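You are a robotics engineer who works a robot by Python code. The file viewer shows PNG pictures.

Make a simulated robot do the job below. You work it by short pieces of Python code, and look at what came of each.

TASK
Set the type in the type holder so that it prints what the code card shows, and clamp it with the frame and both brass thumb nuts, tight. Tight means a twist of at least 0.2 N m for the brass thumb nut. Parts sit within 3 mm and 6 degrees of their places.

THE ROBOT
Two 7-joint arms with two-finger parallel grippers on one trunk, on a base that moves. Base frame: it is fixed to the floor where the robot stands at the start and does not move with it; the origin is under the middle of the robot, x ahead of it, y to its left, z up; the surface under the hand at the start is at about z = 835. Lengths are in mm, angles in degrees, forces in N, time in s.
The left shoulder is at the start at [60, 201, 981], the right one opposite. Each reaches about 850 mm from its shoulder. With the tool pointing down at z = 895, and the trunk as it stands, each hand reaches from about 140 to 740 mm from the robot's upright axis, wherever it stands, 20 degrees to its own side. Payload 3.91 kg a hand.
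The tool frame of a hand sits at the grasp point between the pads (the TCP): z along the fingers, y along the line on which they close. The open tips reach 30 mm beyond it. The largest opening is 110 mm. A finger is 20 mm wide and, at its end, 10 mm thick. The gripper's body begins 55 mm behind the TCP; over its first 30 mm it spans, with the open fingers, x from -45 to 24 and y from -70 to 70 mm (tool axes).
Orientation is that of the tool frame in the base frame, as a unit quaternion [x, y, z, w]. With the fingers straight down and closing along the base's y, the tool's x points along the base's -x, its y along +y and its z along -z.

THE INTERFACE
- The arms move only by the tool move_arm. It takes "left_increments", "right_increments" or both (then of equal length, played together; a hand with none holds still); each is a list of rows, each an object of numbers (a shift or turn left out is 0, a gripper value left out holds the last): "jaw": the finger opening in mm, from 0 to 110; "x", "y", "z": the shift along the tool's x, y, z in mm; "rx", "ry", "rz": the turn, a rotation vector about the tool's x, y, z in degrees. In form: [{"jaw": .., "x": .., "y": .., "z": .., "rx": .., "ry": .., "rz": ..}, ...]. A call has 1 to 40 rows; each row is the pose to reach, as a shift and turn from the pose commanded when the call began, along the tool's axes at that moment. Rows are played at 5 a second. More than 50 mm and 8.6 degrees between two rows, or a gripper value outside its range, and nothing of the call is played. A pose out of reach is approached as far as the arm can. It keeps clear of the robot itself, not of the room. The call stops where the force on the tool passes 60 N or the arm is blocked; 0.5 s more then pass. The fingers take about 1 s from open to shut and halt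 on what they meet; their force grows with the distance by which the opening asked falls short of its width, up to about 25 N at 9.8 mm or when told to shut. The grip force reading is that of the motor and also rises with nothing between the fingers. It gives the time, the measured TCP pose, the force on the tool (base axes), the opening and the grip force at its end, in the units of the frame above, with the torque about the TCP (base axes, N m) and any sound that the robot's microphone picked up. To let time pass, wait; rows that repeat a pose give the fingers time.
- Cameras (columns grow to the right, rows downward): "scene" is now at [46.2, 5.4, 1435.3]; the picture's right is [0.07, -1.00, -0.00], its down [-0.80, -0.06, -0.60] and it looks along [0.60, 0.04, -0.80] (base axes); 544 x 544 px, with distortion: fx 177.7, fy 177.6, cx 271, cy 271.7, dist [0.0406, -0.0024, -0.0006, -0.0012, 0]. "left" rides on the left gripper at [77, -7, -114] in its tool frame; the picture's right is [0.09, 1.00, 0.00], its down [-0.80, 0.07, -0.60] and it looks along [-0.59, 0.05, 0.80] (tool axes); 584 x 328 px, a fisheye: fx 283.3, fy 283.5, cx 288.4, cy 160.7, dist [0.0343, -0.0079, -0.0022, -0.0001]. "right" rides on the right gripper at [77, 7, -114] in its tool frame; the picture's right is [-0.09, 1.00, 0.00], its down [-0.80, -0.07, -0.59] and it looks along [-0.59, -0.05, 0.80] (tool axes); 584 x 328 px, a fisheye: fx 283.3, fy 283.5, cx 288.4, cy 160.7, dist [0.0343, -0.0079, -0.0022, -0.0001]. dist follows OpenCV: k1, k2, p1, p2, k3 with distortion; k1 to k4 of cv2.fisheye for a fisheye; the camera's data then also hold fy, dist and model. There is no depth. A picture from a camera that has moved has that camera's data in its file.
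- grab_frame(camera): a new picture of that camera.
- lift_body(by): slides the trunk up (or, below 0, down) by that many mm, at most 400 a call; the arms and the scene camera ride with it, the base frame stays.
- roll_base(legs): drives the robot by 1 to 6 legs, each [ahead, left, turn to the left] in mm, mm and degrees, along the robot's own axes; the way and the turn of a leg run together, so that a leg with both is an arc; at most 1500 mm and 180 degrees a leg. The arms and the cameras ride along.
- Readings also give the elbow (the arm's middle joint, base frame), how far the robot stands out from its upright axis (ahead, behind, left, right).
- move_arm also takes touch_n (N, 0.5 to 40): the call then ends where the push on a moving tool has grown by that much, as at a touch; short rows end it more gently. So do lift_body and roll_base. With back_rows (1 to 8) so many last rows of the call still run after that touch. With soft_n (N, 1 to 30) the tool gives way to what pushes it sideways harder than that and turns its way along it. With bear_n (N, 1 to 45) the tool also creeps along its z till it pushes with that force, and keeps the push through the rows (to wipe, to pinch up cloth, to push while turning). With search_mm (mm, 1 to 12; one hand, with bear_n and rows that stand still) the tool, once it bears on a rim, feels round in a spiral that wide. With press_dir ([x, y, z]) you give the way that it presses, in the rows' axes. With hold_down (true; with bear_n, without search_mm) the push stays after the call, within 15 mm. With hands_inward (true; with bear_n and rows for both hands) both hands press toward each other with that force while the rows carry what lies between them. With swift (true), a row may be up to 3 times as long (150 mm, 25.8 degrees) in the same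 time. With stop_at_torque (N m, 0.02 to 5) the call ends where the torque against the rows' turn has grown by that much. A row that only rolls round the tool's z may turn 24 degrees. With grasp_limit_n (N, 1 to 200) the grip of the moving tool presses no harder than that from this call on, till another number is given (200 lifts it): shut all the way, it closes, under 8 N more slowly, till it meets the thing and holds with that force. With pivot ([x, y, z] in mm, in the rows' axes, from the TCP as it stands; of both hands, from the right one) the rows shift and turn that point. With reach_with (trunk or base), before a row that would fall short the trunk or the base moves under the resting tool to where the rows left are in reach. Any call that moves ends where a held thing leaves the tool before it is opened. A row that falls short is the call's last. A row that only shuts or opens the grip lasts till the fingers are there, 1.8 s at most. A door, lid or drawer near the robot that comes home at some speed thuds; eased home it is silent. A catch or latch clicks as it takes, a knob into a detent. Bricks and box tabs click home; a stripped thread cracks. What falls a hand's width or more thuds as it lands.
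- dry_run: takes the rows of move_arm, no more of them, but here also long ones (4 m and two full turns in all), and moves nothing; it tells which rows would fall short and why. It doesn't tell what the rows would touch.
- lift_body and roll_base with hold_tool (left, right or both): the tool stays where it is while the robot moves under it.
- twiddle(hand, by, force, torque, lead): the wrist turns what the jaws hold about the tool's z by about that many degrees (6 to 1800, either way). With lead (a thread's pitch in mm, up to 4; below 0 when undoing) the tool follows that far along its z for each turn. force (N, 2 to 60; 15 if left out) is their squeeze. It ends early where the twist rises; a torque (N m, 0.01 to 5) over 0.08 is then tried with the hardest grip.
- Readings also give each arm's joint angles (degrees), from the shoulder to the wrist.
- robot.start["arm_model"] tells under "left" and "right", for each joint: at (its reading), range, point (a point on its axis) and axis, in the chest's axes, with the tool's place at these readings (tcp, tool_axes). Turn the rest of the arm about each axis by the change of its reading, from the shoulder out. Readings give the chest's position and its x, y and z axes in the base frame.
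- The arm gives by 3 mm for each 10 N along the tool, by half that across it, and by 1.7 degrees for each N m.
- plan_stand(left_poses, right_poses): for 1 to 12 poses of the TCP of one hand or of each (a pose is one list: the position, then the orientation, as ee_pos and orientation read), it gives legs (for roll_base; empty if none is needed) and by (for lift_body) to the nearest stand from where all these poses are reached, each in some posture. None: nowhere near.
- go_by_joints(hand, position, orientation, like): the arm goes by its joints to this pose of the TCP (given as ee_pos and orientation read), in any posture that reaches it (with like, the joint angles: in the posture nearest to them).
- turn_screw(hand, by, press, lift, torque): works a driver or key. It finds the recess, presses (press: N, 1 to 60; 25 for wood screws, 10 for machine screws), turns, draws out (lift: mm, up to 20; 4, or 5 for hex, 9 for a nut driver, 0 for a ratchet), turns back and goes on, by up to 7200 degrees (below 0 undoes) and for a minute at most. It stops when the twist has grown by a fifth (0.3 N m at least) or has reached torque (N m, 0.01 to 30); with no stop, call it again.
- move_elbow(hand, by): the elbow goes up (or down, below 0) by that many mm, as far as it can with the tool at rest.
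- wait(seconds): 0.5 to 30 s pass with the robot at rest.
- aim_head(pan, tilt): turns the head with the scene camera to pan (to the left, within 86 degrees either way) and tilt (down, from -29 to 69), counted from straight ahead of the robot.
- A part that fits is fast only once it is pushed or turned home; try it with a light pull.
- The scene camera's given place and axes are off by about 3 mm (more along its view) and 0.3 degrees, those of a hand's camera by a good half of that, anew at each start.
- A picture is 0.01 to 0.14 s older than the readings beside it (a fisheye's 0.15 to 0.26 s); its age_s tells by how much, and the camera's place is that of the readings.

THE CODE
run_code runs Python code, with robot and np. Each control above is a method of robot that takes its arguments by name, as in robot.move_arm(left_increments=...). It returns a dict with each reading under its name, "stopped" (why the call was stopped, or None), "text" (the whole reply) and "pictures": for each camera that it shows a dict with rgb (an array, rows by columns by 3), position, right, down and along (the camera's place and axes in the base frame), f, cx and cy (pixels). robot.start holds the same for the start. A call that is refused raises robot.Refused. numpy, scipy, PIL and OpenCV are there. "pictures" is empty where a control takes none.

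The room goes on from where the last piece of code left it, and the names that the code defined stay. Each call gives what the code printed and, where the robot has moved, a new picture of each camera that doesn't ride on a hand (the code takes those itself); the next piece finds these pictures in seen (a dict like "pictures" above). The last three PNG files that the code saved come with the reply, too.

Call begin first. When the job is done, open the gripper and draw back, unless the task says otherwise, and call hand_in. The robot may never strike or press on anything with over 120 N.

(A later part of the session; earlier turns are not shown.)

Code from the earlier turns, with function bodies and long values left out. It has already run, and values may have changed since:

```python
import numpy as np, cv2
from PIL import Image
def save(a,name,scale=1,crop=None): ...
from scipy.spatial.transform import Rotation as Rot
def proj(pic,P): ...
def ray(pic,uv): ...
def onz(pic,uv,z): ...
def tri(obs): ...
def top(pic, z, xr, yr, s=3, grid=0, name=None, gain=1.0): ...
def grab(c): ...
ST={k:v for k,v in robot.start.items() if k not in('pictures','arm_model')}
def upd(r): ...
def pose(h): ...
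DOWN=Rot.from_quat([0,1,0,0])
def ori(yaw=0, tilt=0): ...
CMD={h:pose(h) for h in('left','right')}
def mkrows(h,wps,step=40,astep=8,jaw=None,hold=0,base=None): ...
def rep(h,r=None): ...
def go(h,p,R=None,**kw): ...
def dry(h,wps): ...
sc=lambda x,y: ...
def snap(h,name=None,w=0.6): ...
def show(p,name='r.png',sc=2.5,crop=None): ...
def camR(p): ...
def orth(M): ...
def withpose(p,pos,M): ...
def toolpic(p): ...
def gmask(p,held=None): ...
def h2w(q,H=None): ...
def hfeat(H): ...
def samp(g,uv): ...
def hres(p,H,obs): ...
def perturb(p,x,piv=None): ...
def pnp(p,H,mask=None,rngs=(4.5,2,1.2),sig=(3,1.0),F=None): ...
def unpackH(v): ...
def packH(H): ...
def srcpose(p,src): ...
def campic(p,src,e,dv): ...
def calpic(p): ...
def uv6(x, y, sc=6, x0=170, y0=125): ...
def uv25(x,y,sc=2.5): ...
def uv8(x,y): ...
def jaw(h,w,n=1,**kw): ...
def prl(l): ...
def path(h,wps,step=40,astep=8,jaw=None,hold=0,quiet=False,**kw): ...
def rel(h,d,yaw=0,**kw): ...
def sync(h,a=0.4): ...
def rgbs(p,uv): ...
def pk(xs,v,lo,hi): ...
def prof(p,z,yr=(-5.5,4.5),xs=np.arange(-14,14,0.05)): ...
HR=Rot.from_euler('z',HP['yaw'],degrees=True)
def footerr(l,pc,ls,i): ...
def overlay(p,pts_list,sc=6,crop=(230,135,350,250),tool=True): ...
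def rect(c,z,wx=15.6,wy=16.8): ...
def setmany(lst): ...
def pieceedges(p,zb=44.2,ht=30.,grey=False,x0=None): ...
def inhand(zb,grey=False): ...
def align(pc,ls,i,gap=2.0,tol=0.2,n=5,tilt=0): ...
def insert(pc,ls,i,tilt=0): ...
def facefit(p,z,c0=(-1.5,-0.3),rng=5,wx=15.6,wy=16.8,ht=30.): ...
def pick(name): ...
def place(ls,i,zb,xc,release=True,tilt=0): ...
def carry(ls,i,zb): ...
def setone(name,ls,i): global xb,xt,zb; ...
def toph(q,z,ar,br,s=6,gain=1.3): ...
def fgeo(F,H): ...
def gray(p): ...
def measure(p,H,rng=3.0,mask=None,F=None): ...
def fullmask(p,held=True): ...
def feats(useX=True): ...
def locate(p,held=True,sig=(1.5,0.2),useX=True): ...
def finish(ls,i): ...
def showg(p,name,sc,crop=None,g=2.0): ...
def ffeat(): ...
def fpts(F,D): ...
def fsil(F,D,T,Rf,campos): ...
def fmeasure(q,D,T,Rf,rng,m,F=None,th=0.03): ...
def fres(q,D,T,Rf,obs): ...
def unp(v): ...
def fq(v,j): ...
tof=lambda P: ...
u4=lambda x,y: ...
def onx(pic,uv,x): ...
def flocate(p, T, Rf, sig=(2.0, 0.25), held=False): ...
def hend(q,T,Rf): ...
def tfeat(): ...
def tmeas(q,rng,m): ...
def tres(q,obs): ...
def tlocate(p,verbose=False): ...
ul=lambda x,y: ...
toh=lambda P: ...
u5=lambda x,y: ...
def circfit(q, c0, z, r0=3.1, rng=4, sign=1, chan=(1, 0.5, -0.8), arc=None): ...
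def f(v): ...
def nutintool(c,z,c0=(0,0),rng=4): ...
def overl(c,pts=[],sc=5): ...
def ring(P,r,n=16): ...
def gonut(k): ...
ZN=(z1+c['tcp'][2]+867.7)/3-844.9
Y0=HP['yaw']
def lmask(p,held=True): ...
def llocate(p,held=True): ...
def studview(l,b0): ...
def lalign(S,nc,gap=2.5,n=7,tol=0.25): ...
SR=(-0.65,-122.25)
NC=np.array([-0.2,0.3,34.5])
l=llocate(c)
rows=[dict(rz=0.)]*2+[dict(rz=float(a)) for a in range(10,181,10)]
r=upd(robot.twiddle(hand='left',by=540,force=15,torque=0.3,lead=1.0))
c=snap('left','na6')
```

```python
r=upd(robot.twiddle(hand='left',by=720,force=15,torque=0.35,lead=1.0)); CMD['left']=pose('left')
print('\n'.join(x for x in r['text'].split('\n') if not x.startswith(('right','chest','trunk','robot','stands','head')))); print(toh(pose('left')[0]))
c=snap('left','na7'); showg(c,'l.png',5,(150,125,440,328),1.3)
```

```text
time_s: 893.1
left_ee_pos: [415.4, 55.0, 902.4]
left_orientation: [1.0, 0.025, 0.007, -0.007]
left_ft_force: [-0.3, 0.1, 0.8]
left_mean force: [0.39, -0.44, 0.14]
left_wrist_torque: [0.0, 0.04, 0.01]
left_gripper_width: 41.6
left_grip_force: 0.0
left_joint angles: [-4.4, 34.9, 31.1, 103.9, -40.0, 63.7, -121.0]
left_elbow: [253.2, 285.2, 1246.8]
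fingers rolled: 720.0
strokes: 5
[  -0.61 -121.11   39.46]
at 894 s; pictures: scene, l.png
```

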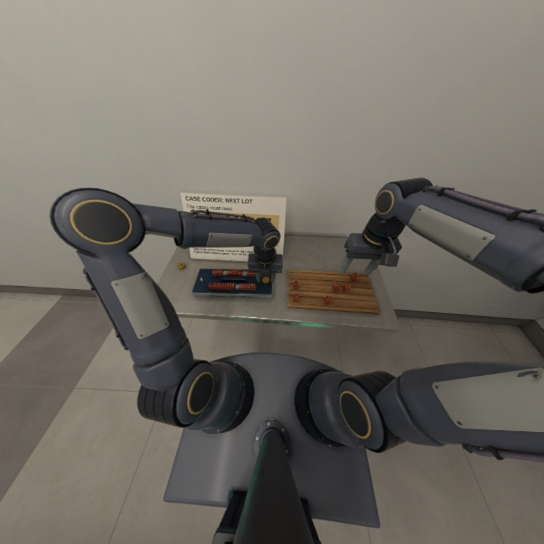

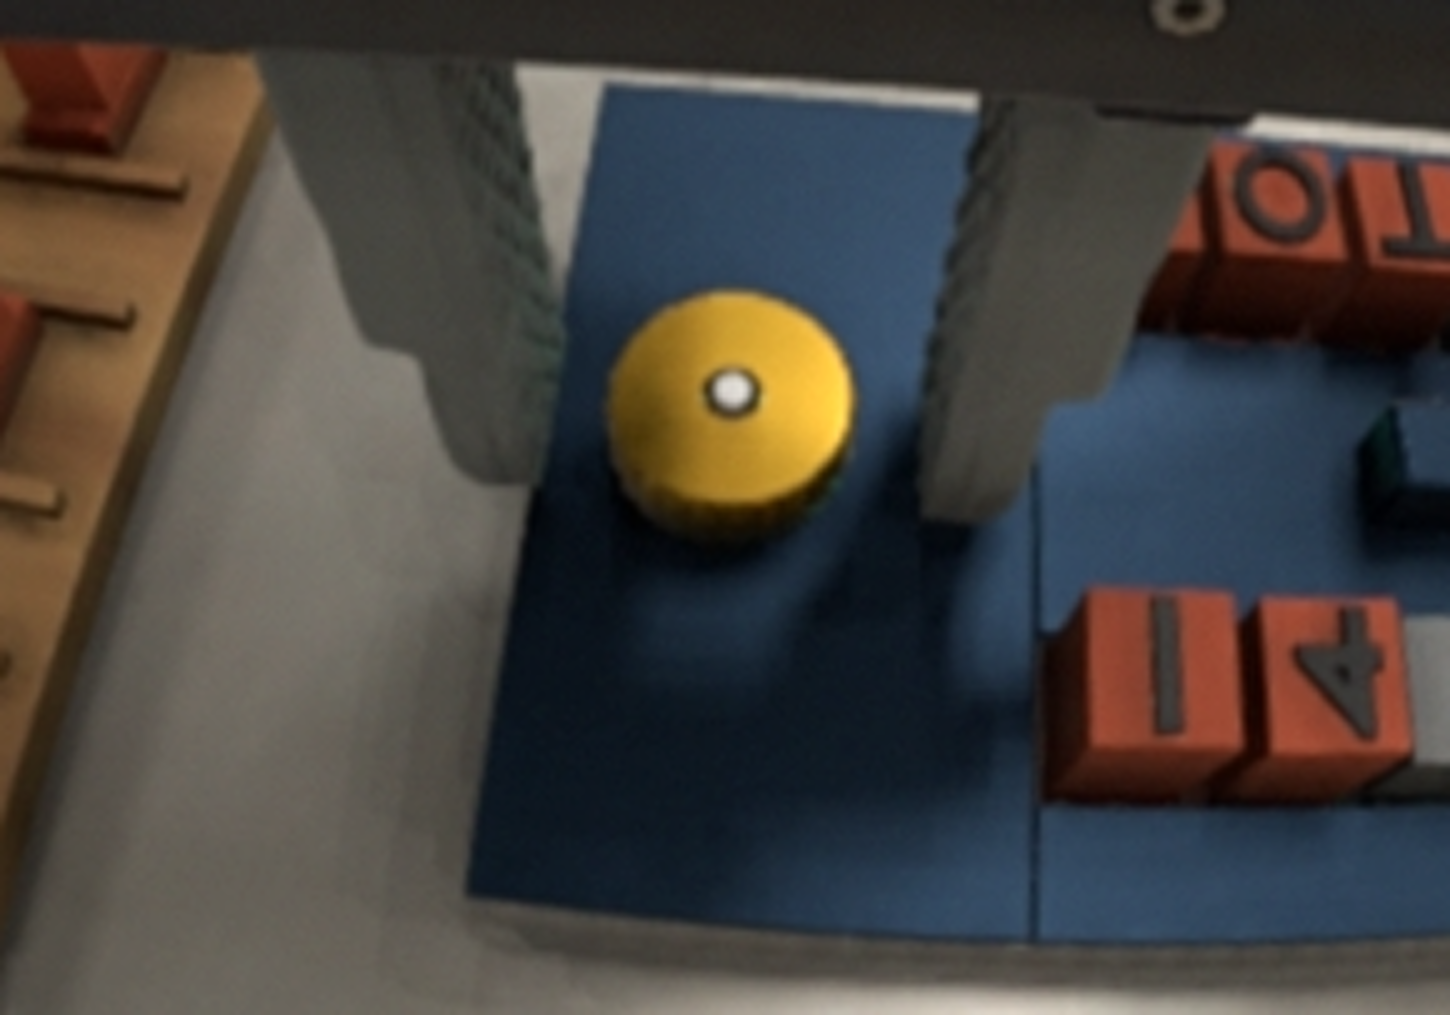

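```python
def roll(h,ang,step=15,**kw):
    n=int(np.ceil(abs(ang)/step)); rows=[dict(rz=float(ang*(i+1)/n)) for i in range(n)]+[dict(rz=float(ang))]*kw.pop('hold',0)
    r=upd(robot.move_arm(**{h+'_increments':rows},**kw))
    CMD[h]=pose(h) if r['stopped'] else (CMD[h][0],CMD[h][1]*Rot.from_euler('z',ang,degrees=True))
    return r
roll('left',-180,20); upd(robot.wait(seconds=0.5)); sync('left',0.7); rep('left')
rel('left',[0,0,0],quiet=True)
c=snap('left'); l=llocate(c); N=nutintool(c,l['t'][2]-15); print(N)
showg(c,'l.png',8,(240,150,360,260),1.3)
```

```text
left t 896.6 p [415.4  54.3 903.4] rpy [ 0.6 -0.8  2.6] F [-0.5, 0.1, 0.6] T [-0.02, 0.01, 0.01] w 41.6 g 0.0 stop None 
 tool [  -1.11 -122.5    39.06] rpy [ 0.32 -0.83  0.13] [2, 30, 7, 4] rms 0.14 [-0.44 -0.82 -1.29 -0.23 -0.02  0.18]
(array([-0.5509535 ,  0.04836466, 24.06300386]), np.float64(3.292645356282925), np.float64(0.11830437642684268))
at 898 s; pictures: scene, l.png
```

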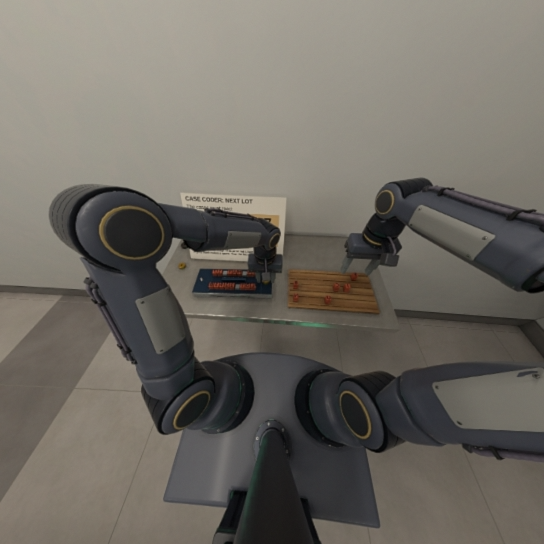

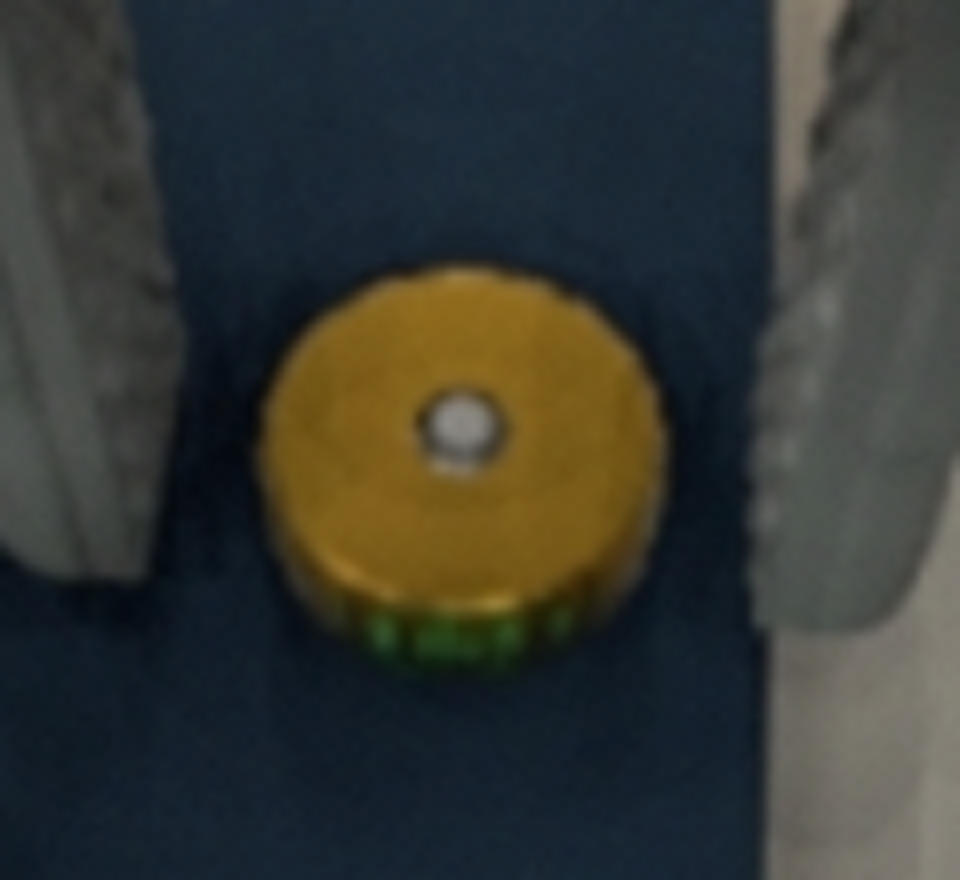

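```python
def tz(h='left',n=3):
    v=[]
    for i in range(n): upd(robot.wait(seconds=0.5)); v.append(ST[h+'_wrist_torque'])
    return np.mean(v,0)
go('left',CMD['left'][0]+[0.3,0,-1.6],ori(Y0),quiet=True)
c=snap('left'); l=llocate(c); print(nutintool(c,l['t'][2]-15))
t0=tz(); print('free',np.round(t0,3))
jaw('left',0,2,grasp_limit_n=200); rep('left'); print('gripped',np.round(tz(),3))
for k in range(8):
    r=roll('left',6,3); t=tz(n=2); print(k,np.round(t,3),ST['left_mean force'],np.round((pose('left')[1]*DOWN.inv()).as_euler('xyz',degrees=True),1),ST['left_gripper_width'],r['stopped'],[v for kk,v in r.items() if 'sound' in kk])
    if abs(t[2])>0.3: break
```

```text
tool [  -0.73 -123.06   36.29] rpy [ 0.12 -0.22  0.18] [2, 29, 6, 4] rms 0.09 [-0.83 -1.05 -0.47 -0.11  0.    0.22]
(array([ 0.07663557,  0.46203245, 21.29168635]), np.float64(3.326598643494922), np.float64(0.11935893377453977))
free [ 0.017 -0.01   0.007]
left t 901.3 p [416.1  54.1 900.1] rpy [ 0.3 -0.2  2.6] F [0.5, 2.0, 0.3] T [0.02, 0.0, 0.02] w 26.2 g 24.7 stop None 
gripped [0.077 0.02  0.003]
0 [0.03  0.    0.035] [1.4, 1.44, 0.09] [ 0.1 -0.1 -3.1] 25.8 None []
1 [ 0.075 -0.06   0.09 ] [2.32, 1.61, 1.04] [ 0.2 -0.1 -9.2] 25.8 None []
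2 [ 0.02 -0.06  0.07] [3.4, -0.43, 1.17] [  0.   -0.3 -15.3] 25.8 None []
3 [ 0.   -0.04  0.1 ] [0.97, -2.4, -0.34] [ -0.   -0.5 -21.3] 25.8 None []
4 [-0.06 -0.02  0.13] [0.22, -1.77, 1.91] [ -0.   -0.5 -27.3] 25.8 None []
5 [-0.035 -0.035  0.155] [0.36, -1.77, 1.82] [ -0.1  -0.5 -32.9] 25.8 None []
6 [ 0.03 -0.04  0.24] [0.01, 1.48, 1.95] [  0.1  -0.2 -39.2] 25.8 None []
7 [ 0.025 -0.025  0.185] [0.68, 1.48, 0.07] [  0.1  -0.1 -45.3] 25.8 None []
at 917 s; pictures: scene
```

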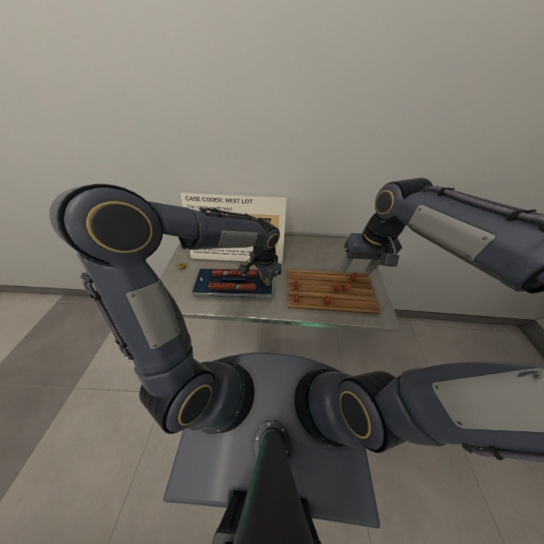

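```python
for k in range(10):
    r=roll('left',6,3); t=tz(n=3); print(k,np.round(t,3),ST['left_mean force'],np.round((pose('left')[1]*DOWN.inv()).as_euler('xyz',degrees=True),1),ST['left_gripper_width'],r['stopped'],[v for kk,v in r.items() if 'sound' in kk])
    if abs(t[2])>0.34: break
c=snap('left','na8'); showg(c,'l.png',8,(240,150,360,260),1.3)
```

```text
0 [ 0.063 -0.017  0.2  ] [-0.09, 1.2, -0.03] [  0.2   0.2 -50.9] 25.8 None []
1 [ 0.03  -0.027  0.127] [0.78, 0.5, 0.32] [  0.    0.  -57.2] 26.0 None []
2 [ 0.053 -0.007  0.067] [0.49, 1.13, 1.68] [  0.3  -0.1 -63.2] 26.3 None []
3 [-0.027  0.007  0.02 ] [0.08, -0.97, 0.06] [  0.2  -0.  -69.5] 26.0 None []
4 [-0.007 -0.033  0.027] [-2.65, -2.0, -0.28] [ -0.1  -0.1 -75.3] 25.9 None []
5 [-0.047  0.05   0.183] [-2.92, -2.36, -0.02] [ -0.1  -0.1 -81.2] 25.9 None []
6 [-0.013  0.07   0.17 ] [-3.28, -0.92, 1.76] [ -0.2  -0.1 -87.2] 25.9 None []
7 [-0.033  0.183  0.083] [-2.84, -1.81, 1.59] [  0.   -0.2 -93.2] 26.4 None []
8 [ 0.017 -0.01   0.063] [0.28, 1.05, -0.18] [  0.2   0.  -99.4] 25.9 None []
9 [-0.04  -0.067 -0.027] [0.8, -1.53, 0.1] [ 2.000e-01 -1.000e-01 -1.054e+02] 25.7 None []
at 940 s; pictures: scene, l.png
```

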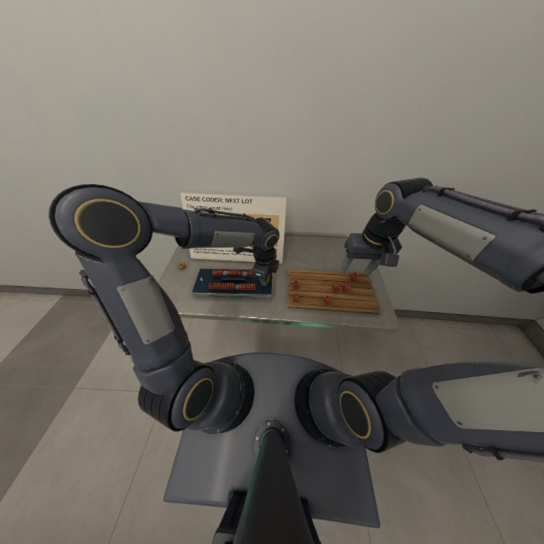

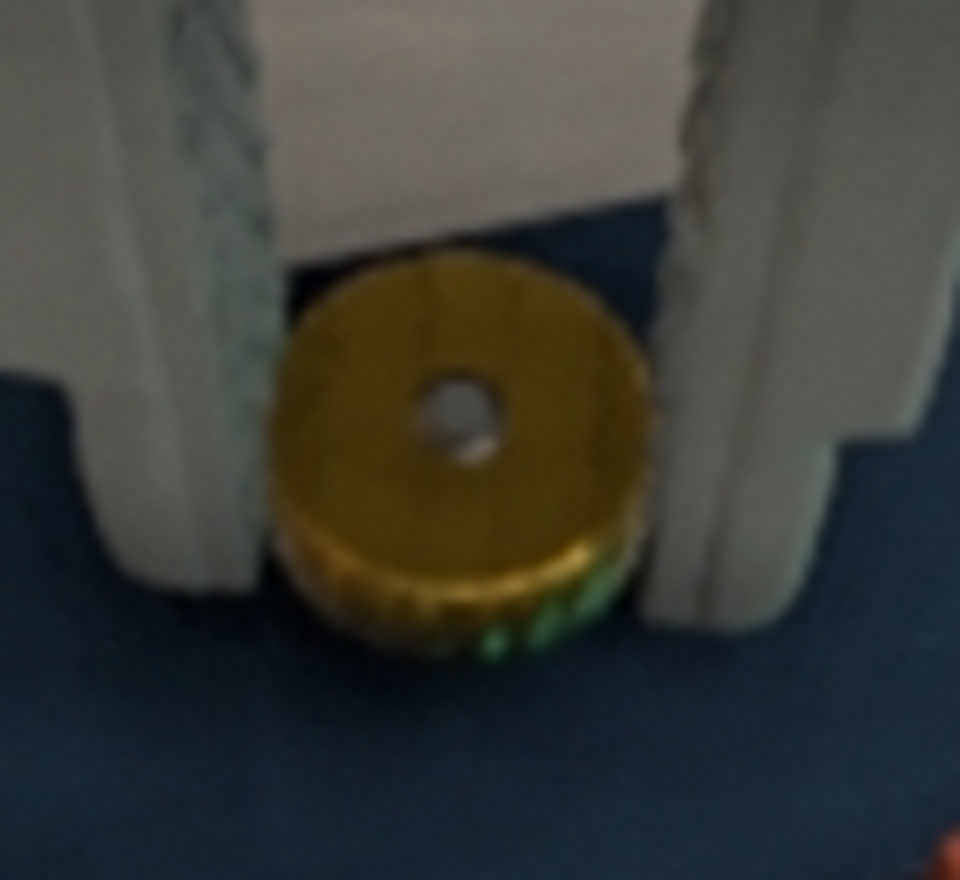

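```python
def regrip(back,h='left'):
    jaw(h,40,2); roll(h,-back,20); jaw(h,0,2,grasp_limit_n=200)
regrip(108); rep('left')
for th in(0.25,0.3,0.35,0.4):
    y0=(pose('left')[1]*DOWN.inv()).as_euler('xyz',degrees=True)[2]; t0=ST['left_wrist_torque']
    r=roll('left',36,3,stop_at_torque=th)
    y1=(pose('left')[1]*DOWN.inv()).as_euler('xyz',degrees=True)[2]
    print(th,'turned',round(y0-y1,1),'T0',t0,'T',ST['left_wrist_torque'],'w',ST['left_gripper_width'],r['stopped'],[v for kk,v in r.items() if 'sound' in kk])
    regrip(y0-y1-7)
print([k for k in r.keys()])
```

```text
left t 944.2 p [415.5  53.9 901.5] rpy [-0.  -0.2  2.6] F [0.9, -2.7, -0.5] T [-0.03, -0.02, 0.05] w 26.4 g 24.7 stop None 
0.25 turned 24.5 T0 [-0.03, -0.02, 0.05] T [-0.03, 0.01, -0.1] w 25.7 stopped in row 10 (left hand): the torque grew by the amount asked; the commanded pose is now the measured one []
0.3 turned 19.4 T0 [-0.01, 0.03, 0.0] T [0.07, -0.06, -0.02] w 25.5 stopped in row 8 (left hand): the torque grew by the amount asked; the commanded pose is now the measured one []
0.35 turned 36.0 T0 [-0.05, 0.0, -0.01] T [0.03, -0.02, -0.06] w 25.8 None []
0.4 turned 35.3 T0 [0.14, 0.0, -0.05] T [0.05, 0.01, 0.31] w 25.9 None []
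['stopped', 'text', 'time_s', 'left_ee_pos', 'left_orientation', 'left_ft_force', 'left_wrist_torque', 'left_gripper_width', 'left_grip_force', 'left_joint angles', 'left_elbow', 'right_ee_pos', 'right_orientation', 'right_ft_force', 'right_wrist_torque', 'right_gripper_width', 'right_grip_force', 'right_joint angles', 'right_elbow', "left joints allow a turn about the tool's z of", 'trunk travel left (down, up)', 'robot x, y, heading', 'stands out', 'chest position', 'chest axes', 'head pan, tilt', 'pictures']
at 968 s; pictures: scene
```

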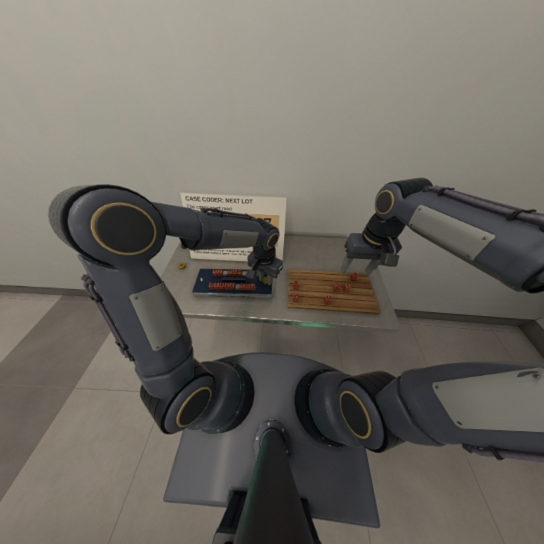

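```python
jaw('left',40,2); rel('left',[0,0,25],step=8,quiet=True); rel('left',[0,0,45],quiet=True)
go('left',h2w([0,-100,105]),ori(0),quiet=True); upd(robot.wait(seconds=0.5)); sync('left',0.7)
go('left',(420,400,965),ori(0),quiet=True)
N,ims=gonut('B'); Image.fromarray(np.hstack(ims)).save('l.png')
```

```text
hover [ 1.54  0.58 40.5 ] 3.21 0.108 [487.5 417.7 886. ]
left t 980.0 p [486.3 418.8 869.5] rpy [0.  0.  0.2] F [0.2, -0.6, -0.3] T [0.01, 0.03, -0.06] w 41.9 g 0.0 stop None 
 low [-0.34 -0.44 24.4 ] 3.17 0.107 [486.1 418.8 869.6]
at 981 s; pictures: scene, l.png
```

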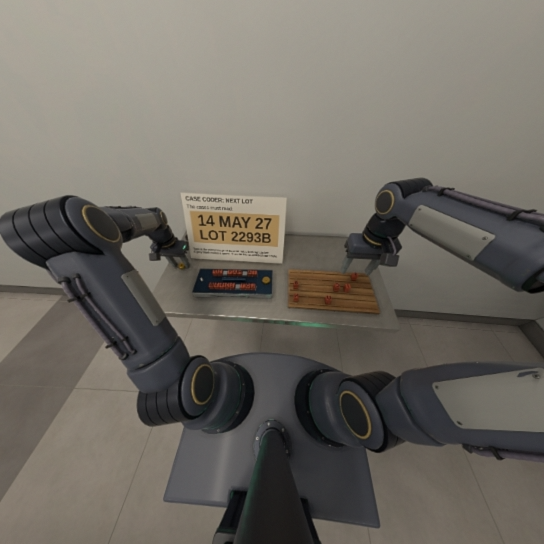

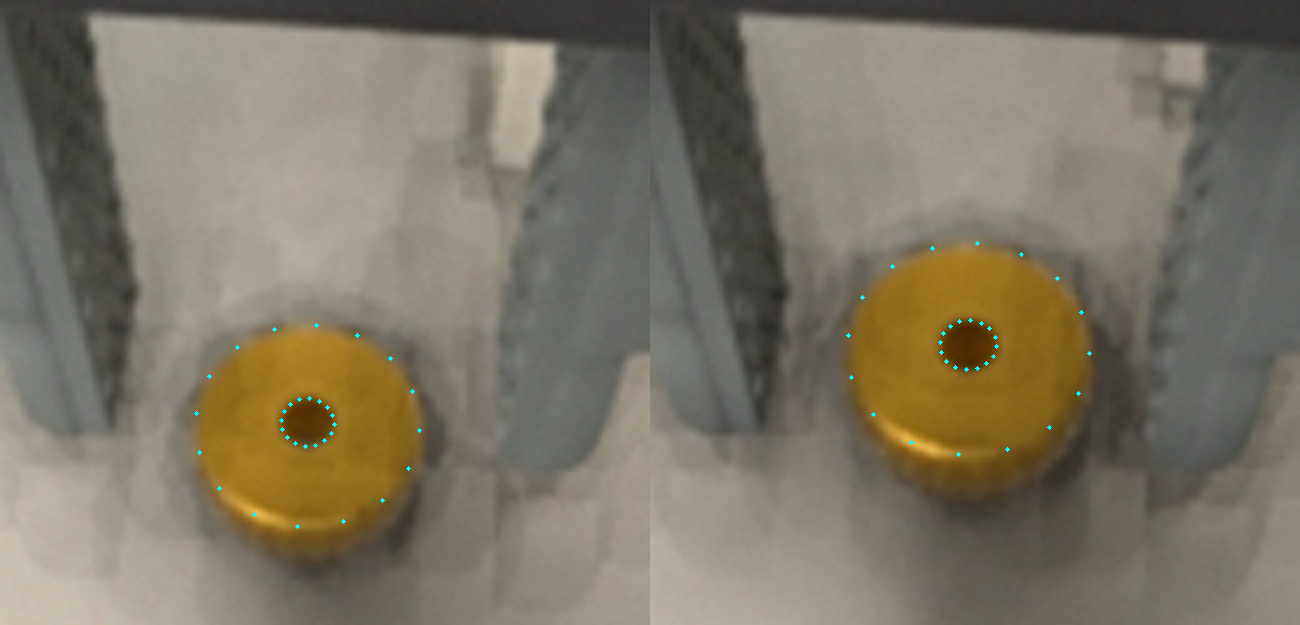

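```python
rel('left',[0,0,-1.6],quiet=True)
c=snap('left'); z1=c['tcp'][2]
jaw('left',0,2,grasp_limit_n=200); c=snap('left','nb1'); rep('left'); ZN=(z1+c['tcp'][2]+867.7)/3-844.9
print(ZN,nutintool(c,ZN))
rel('left',[0,0,15],step=5,quiet=True); rel('left',[-20,0,70],quiet=True)
c=snap('left','nb2'); Nn=nutintool(c,ZN); print(Nn)
go('left',h2w([25,122.5,95]),ori(Y0),quiet=True); upd(robot.wait(seconds=0.5)); sync('left',0.7)
ims=[]
for a_,z_ in((25,66),(14,76),(0,100)):
    go('left',h2w([a_,122.5,z_]),ori(Y0),step=10,quiet=True); c=snap('left'); ims.append(studview(llocate(c),122.5))
Image.fromarray(np.hstack(ims)).save('t.png'); showg(c,'l.png',4,(130,125,460,328),1.3)
```

```text
left t 983.5 p [486.5 418.5 868.6] rpy [0.  0.2 0.2] F [0.3, 0.4, -0.3] T [0.01, -0.02, 0.01] w 26.2 g 25.2 stop None 
23.033333333333417 (array([ 0.39675792,  0.22532459, 23.03333333]), np.float64(3.1347947850436197), np.float64(0.08531673465395584))
(array([ 0.11006088,  0.29607738, 23.03333333]), np.float64(3.114254874077713), np.float64(0.09460984388807792))
 tool [ 25.46 120.76  66.56] rpy [-0.01  0.13  0.24] [17, 0, 7, 0] rms 0.04 [-1.48 -0.28 -0.2  -0.02  0.01  0.17]
 tool [ 14.69 120.71  75.22] rpy [-0.03  0.13  0.15] [7, 5, 7, 3] rms 0.05 [-1.34  0.17 -0.03 -0.03  0.02  0.09]
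 tool [ -0.37 120.72  99.83] rpy [-0.08  0.06  0.22] [4, 24, 7, 11] rms 0.11 [-0.28  0.17  0.47 -0.08 -0.06  0.16]
at 992 s; pictures: scene, t.png, l.png
```

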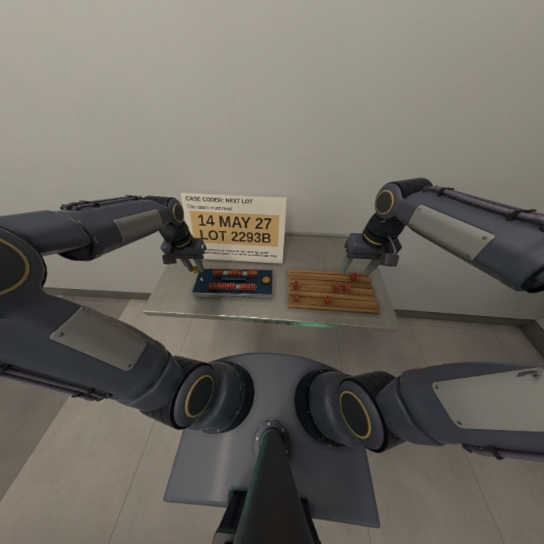

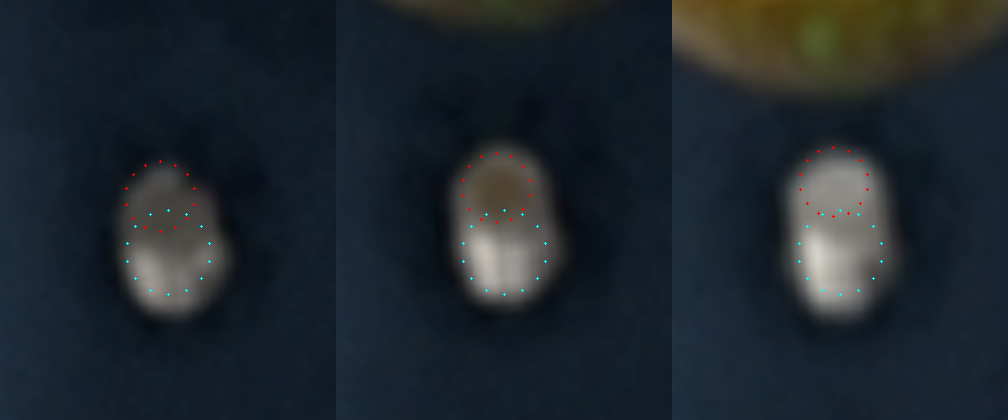

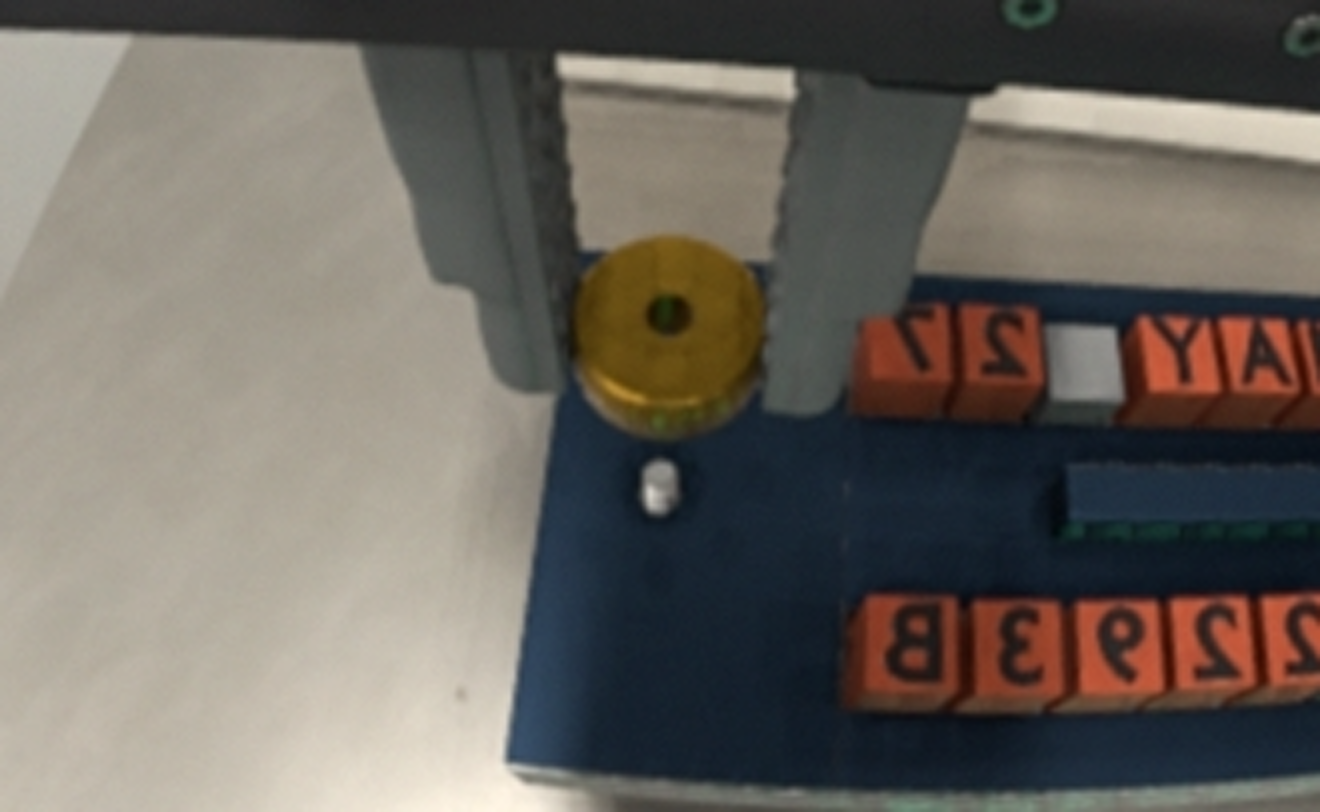

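```python
SL=(-0.7,122.35); NC=np.array([0.2,0.3,35.0])
go('left',h2w([-0.5,123.5,60]),step=8,quiet=True,touch_n=4)
c,l,e=lalign(SL,NC)
r=rel('left',[0,0,-16],step=0.8,touch_n=3)
c=snap('left','nb4'); l=llocate(c); print(np.round(l['t']+l['R'].apply(NC)-[SL[0],SL[1],3],2),nutintool(c,ZN)); rep('left'); print(ST['left_joint angles'],ST.get("left joints allow a turn about the tool's z of"))
showg(c,'l.png',8,(240,150,360,260),1.3)
```

```text
tool [  0.53 122.37  59.66] rpy [-0.05  0.07  0.21] [6, 30, 6, 1] rms 0.08 [-0.86 -1.13 -0.7  -0.05 -0.05  0.14]
  err [0.99 0.29 8.66]
 tool [ -1.   122.12  53.31] rpy [-0.03  0.11  0.17] [3, 29, 5, 0] rms 0.05 [-0.28 -0.66  0.15 -0.03 -0.01  0.1 ]
  err [-0.57  0.05  2.31]
 tool [2.0000e-02 1.2208e+02 5.3770e+01] rpy [-0.02  0.12  0.17] [3, 29, 5, 0] rms 0.05 [-2.06 -0.66  0.02 -0.02  0.    0.1 ]
  err [0.44 0.01 2.77]
 tool [ -1.07 122.2   53.69] rpy [-0.08  0.1   0.15] [3, 29, 5, 0] rms 0.04 [-0.15 -0.39  0.43 -0.08 -0.02  0.09]
  err [-0.63  0.1   2.69]
 tool [ -0.21 122.18  54.04] rpy [-0.02  0.12  0.17] [3, 29, 5, 0] rms 0.04 [-1.49  0.04  0.08 -0.02  0.    0.1 ]
  err [0.22 0.11 3.04]
left t 1002.9 p [405.4 298.4 906.1] rpy [0.  0.1 2.7] F [0.7, -0.9, -1.2] T [-0.04, 0.03, -0.06] w 26.2 g 25.2 stop stopped in row 15 (left hand): the force on the tool changed by as much as was asked; the commanded pose now lies on the row's line, as far along as the tool got 
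 tool [ -0.57 121.82  43.39] rpy [-0.04  0.1   0.1 ] [2, 27, 5, 0] rms 0.04 [-1.33 -0.74  0.23 -0.05 -0.01  0.04]
[-0.13 -0.26  5.39] (array([ 0.45249054,  0.26657677, 23.03333333]), np.float64(3.1731642942082914), np.float64(0.10644842242886192))
left t 1003.5 p [405.4 298.4 906.1] rpy [0.  0.1 2.7] F [1.1, -1.0, 0.9] T [-0.01, -0.01, -0.01] w 26.2 g 24.5 stop None 
[-6.5, 15.3, -16.7, 108.6, -19.0, 54.8, 3.9] [180.0, -240.0]
at 1004 s; pictures: scene, l.png
```

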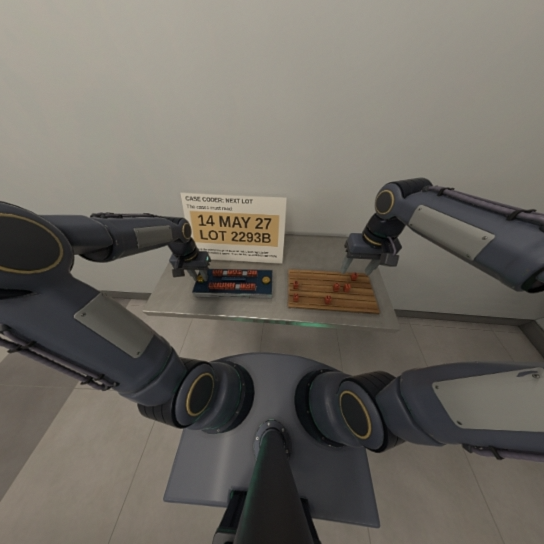

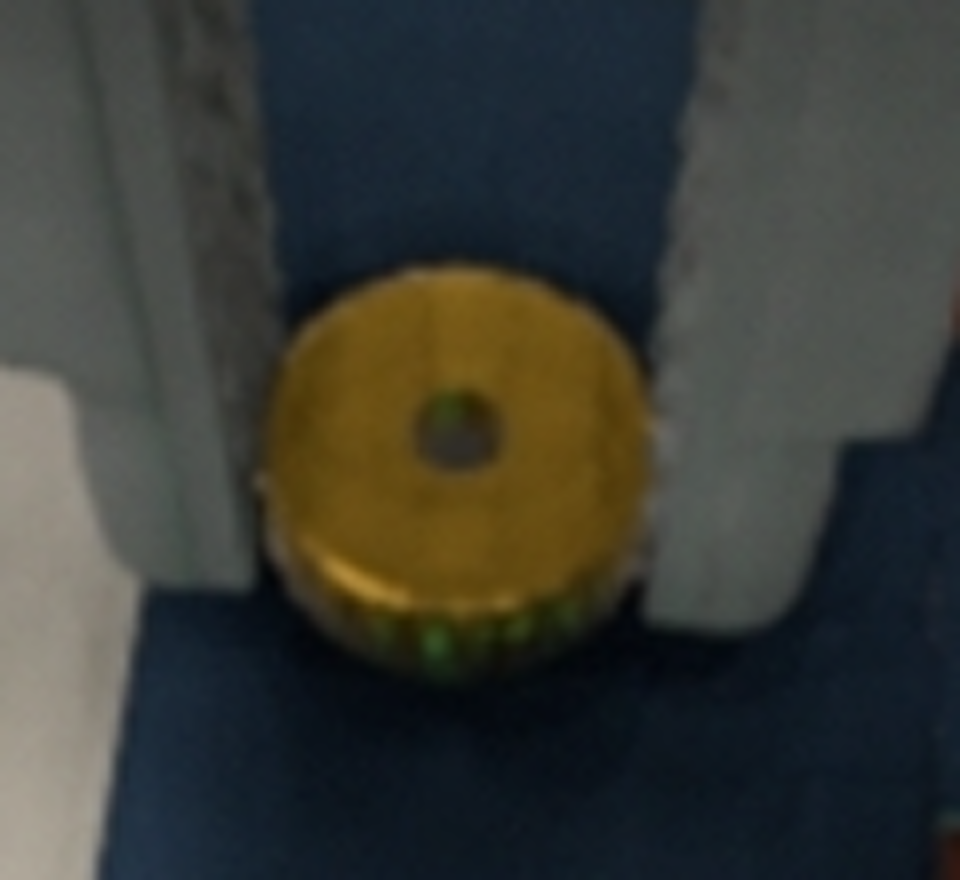

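```python
rows=[dict(rz=0.)]*4+[dict(rz=float(a)) for a in range(10,151,10)]
r=upd(robot.move_arm(left_increments=rows,bear_n=3,stop_at_torque=0.15)); CMD['left']=pose('left'); rep('left',r); print(toh(pose('left')[0]))
def tw(by,force=15,torque=0.3):
    r=upd(robot.twiddle(hand='left',by=by,force=force,torque=torque,lead=1.0)); CMD['left']=pose('left')
    print('\n'.join(x for x in r['text'].split('\n') if not x.startswith(('right','chest','trunk','robot','stands','head')))); print(toh(pose('left')[0]))
tw(1080)
c=snap('left','nb6'); showg(c,'l.png',5,(150,125,440,328),1.3)
```

```text
left t 1007.8 p [405.2 298.2 905.6] rpy [  -0.3   -0.2 -147.1] F [-3.6, -0.2, 2.4] T [0.02, 0.12, 0.01] w 26.2 g 24.9 stop None 
[  0.59 122.3   42.66]
time_s: 1074.5
left_ee_pos: [405.0, 297.7, 904.2]
left_orientation: [0.961, 0.275, -0.003, 0.003]
left_ft_force: [0.3, -0.4, 1.1]
left_mean force: [-0.52, -0.34, -0.33]
left_wrist_torque: [0.01, 0.01, -0.01]
left_gripper_width: 41.2
left_grip_force: 0.3
left_joint angles: [16.6, 15.2, 10.1, 108.6, -26.6, 57.1, -140.1]
left_elbow: [143.7, 338.8, 1279.0]
fingers rolled: 1080.0
strokes: 7
[  0.36 121.81  41.26]
at 1075 s; pictures: scene, l.png
```

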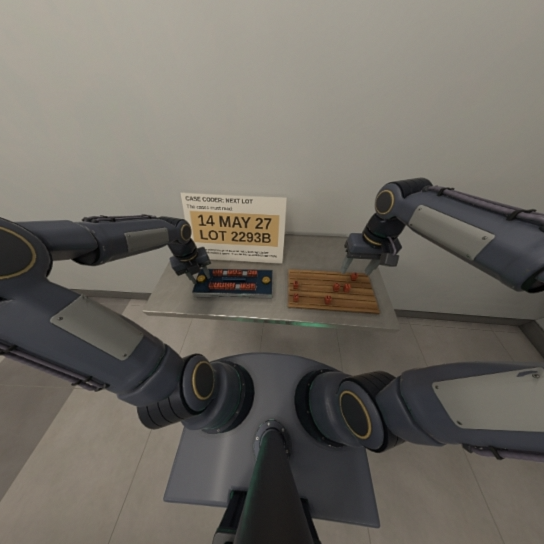

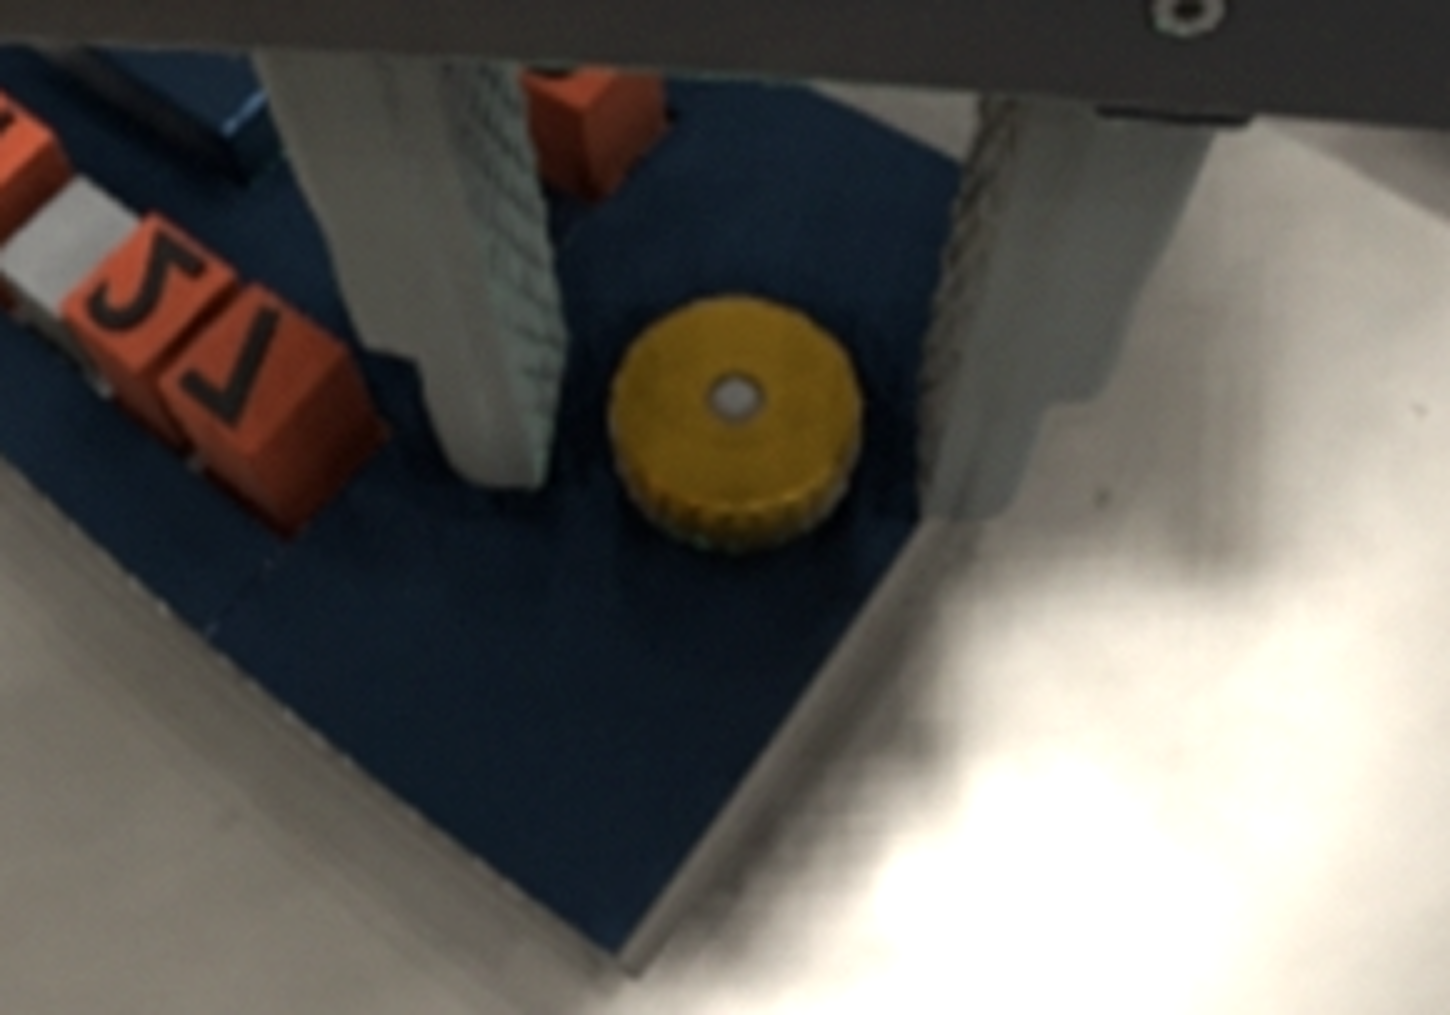

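```python
roll('left',-150,20); upd(robot.wait(seconds=0.5)); sync('left',0.7)
def centre(S,zt=37.3):
    for k in range(4):
        c=snap('left'); l=llocate(c); e=l['t']-np.array([S[0],S[1],zt]); N=nutintool(c,l['t'][2]-15.3); print('  ',np.round(e,2),np.round(N[0],2))
        dR=HR*(DOWN*l['R'].inv())*HR.inv()
        if abs(N[0][0])<0.6 and abs(N[0][1])<0.7 and abs(e[2])<0.9 and k>0: break
        d=CMD['left'][1].apply([N[0][0],N[0][1]-0.25,0])*0.7; d[2]=-e[2]*0.9
        go('left',CMD['left'][0]+d,dR*CMD['left'][1] if k==0 else None,step=2,quiet=True)
    return c
c=centre(SL); showg(c,'l2.png',8,(240,150,360,260),1.3)
tw(720,force=20,torque=0.3)
c=snap('left','nb7'); showg(c,'l.png',8,(240,150,360,260),1.3)
```

```text
tool [ -0.17 121.46  40.18] rpy [-0.62  0.14 -0.93] [3, 27, 5, 0] rms 0.04 [ 0.18  0.32 -0.47  0.06  0.02  0.15]
   [ 0.53 -0.89  2.88] [-0.23  0.93 24.88]
 tool [ -0.18 122.35  37.92] rpy [-0.02  0.34 -0.15] [1, 26, 4, 0] rms 0.04 [-0.87  0.11  0.16 -0.03 -0.01  0.13]
   [ 0.52 -0.    0.62] [-0.15 -0.17 22.62]
time_s: 1105.0
left_ee_pos: [404.7, 298.4, 902.3]
left_orientation: [0.439, 0.899, 0.0, -0.002]
left_ft_force: [-0.2, -0.9, 0.4]
left_mean force: [0.17, 0.18, -0.09]
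left_wrist_torque: [-0.03, 0.01, 0.02]
left_gripper_width: 40.7
left_grip_force: 0.1
left_joint angles: [5.4, 15.2, -2.8, 108.9, -23.5, 55.5, -46.8]
left_elbow: [149.5, 322.8, 1283.3]
fingers rolled: 225.0
strokes: 4
stopped: the twist at the wrist rose to the torque asked for
[1.0000e-01 1.2253e+02 3.9360e+01]
at 1106 s; pictures: scene, l2.png, l.png
```

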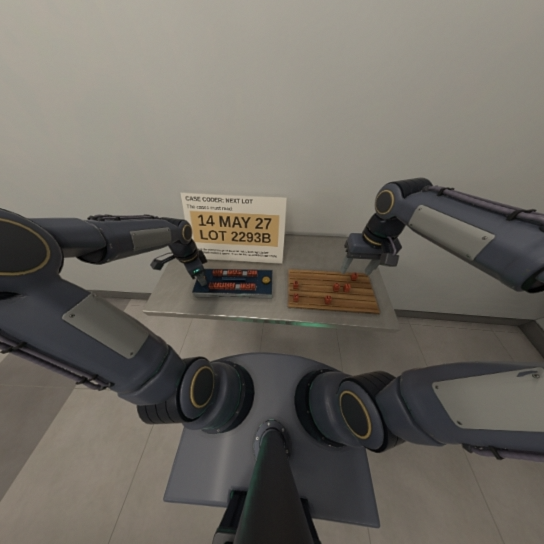

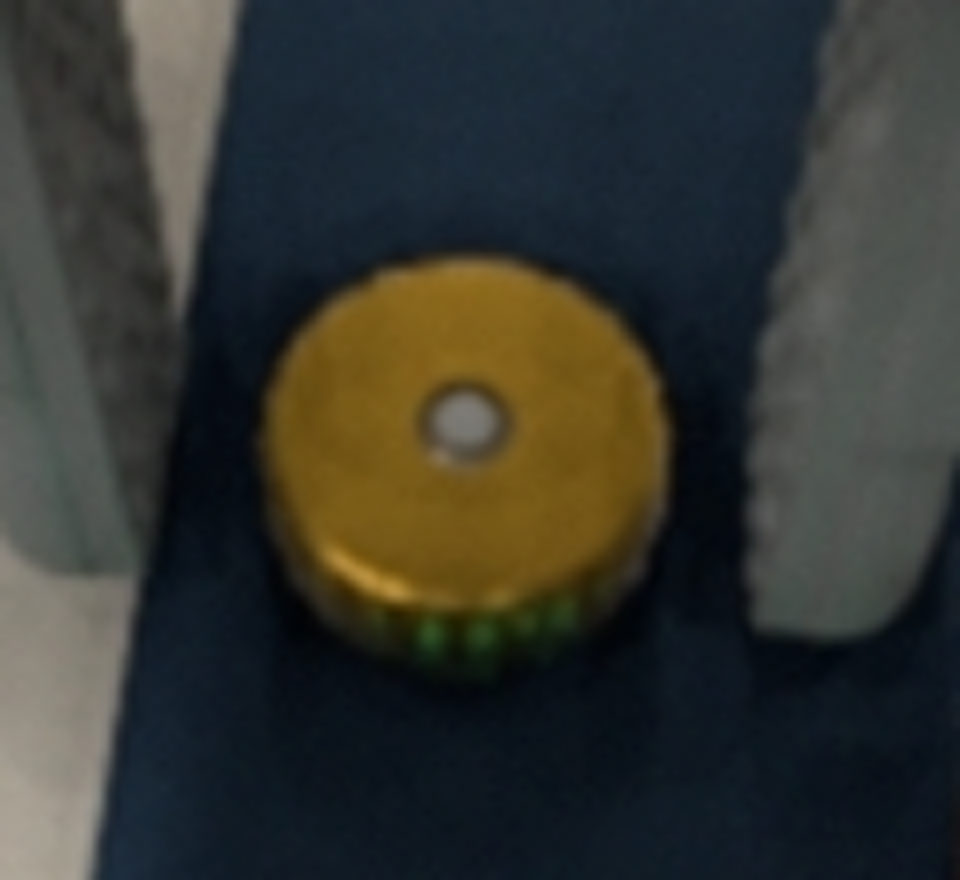

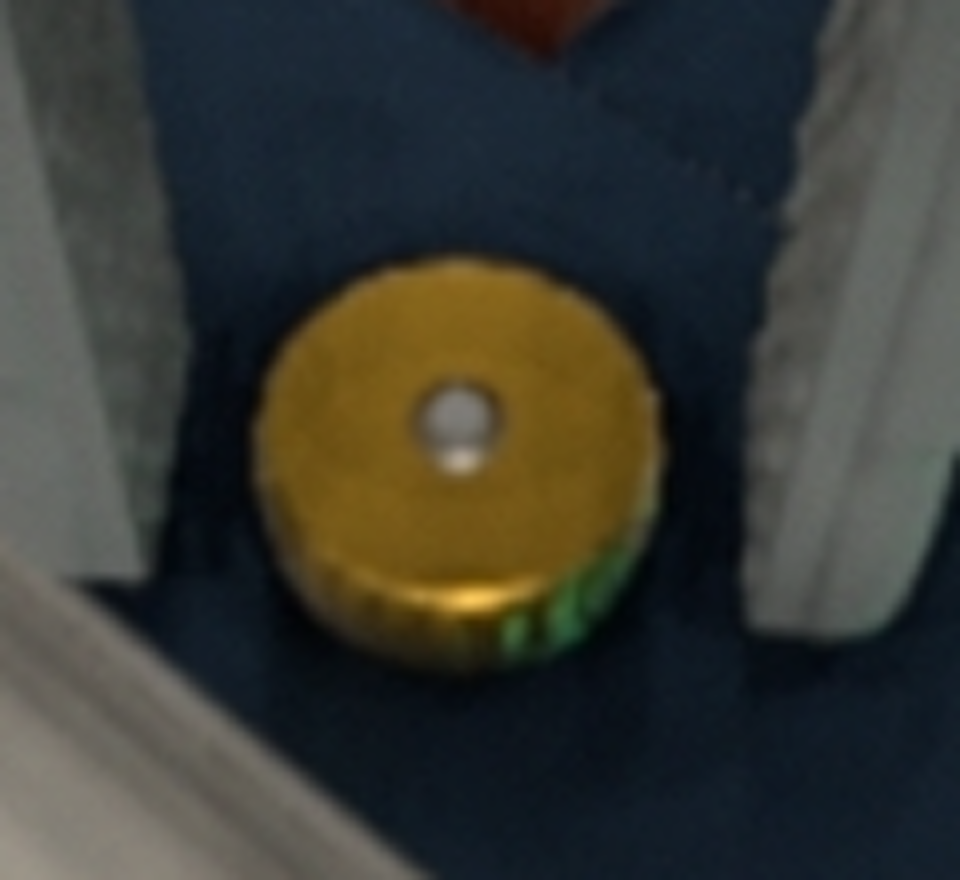

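```python
yaw=lambda:(pose('left')[1]*DOWN.inv()).as_euler('xyz',degrees=True)[2]
roll('left',yaw()-Y0,20); upd(robot.wait(seconds=0.5)); sync('left',0.7)
c=centre(SL,36.8)
def verify(n=10):
    jaw('left',0,2,grasp_limit_n=200); out=[]
    for k in range(n):
        r=roll('left',6,3); out.append((ST['left_wrist_torque'][2],ST['left_gripper_width']))
        if any('sound' in kk for kk in r) or r['stopped']: print(r['text'])
    print(out); jaw('left',40,2); roll('left',-6*n,20)
verify(12)
rel('left',[0,0,25],step=8,quiet=True); rel('left',[0,0,30],quiet=True)
go('left',h2w([SR[0],SR[1]+1,92]),ori(Y0),quiet=True); upd(robot.wait(seconds=0.5)); sync('left',0.7)
go('left',h2w([SR[0],SR[1]+1,55]),ori(Y0),step=10,quiet=True)
c=snap('left'); l=llocate(c); e=l['t']-[SR[0],SR[1],38]
r=rel('left',HR.apply(-e),step=4,touch_n=4)
c=centre(SR,36.8); showg(c,'l.png',8,(240,150,360,260),1.3)
```

```text
tool [ -1.   122.18  38.57] rpy [0.05 0.24 0.02] [1, 27, 4, 0] rms 0.04 [-0.08 -0.9  -0.38  0.04  0.01  0.07]
   [-0.3  -0.17  1.77] [-1.19 -0.17 23.27]
 tool [4.0000e-02 1.2233e+02 3.7330e+01] rpy [-0.01 -0.23  0.  ] [1, 26, 4, 0] rms 0.03 [ 0.06  0.3   0.07 -0.01 -0.    0.05]
   [ 0.74 -0.02  0.53] [ 0.18 -0.28 22.03]
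[(0.19, 26.2), (0.11, 26.2), (0.02, 25.9), (0.23, 25.8), (0.3, 25.8), (0.23, 25.7), (0.22, 26.1), (0.06, 26.1), (0.01, 26.1), (0.2, 26.1), (0.27, 25.8), (0.18, 26.1)]
 tool [  -0.57 -122.47   54.28] rpy [-0.22  0.01  0.29] [3, 32, 5, 5] rms 0.08 [-0.2  -0.46 -1.38 -0.21 -0.11  0.11]
left t 1128.8 p [417.6  54.6 900.9] rpy [0.2 0.1 2.9] F [-0.2, 0.2, -0.6] T [0.01, -0.02, 0.0] w 40.4 g 0.0 stop None 
 tool [   0.27 -123.34   36.85] rpy [-0.07  0.01  0.3 ] [2, 29, 5, 5] rms 0.08 [-1.12 -1.59 -1.21 -0.18 -0.11  0.23]
   [ 0.92 -1.09  0.05] [ 0.83  0.95 21.55]
 tool [  -0.89 -122.7    37.69] rpy [-0.15  0.09  0.29] [2, 30, 4, 4] rms 0.07 [-0.1  -0.41 -1.56 -0.26 -0.03  0.23]
   [-0.24 -0.45  0.89] [-0.55  0.44 22.39]
at 1131 s; pictures: scene, l.png
```

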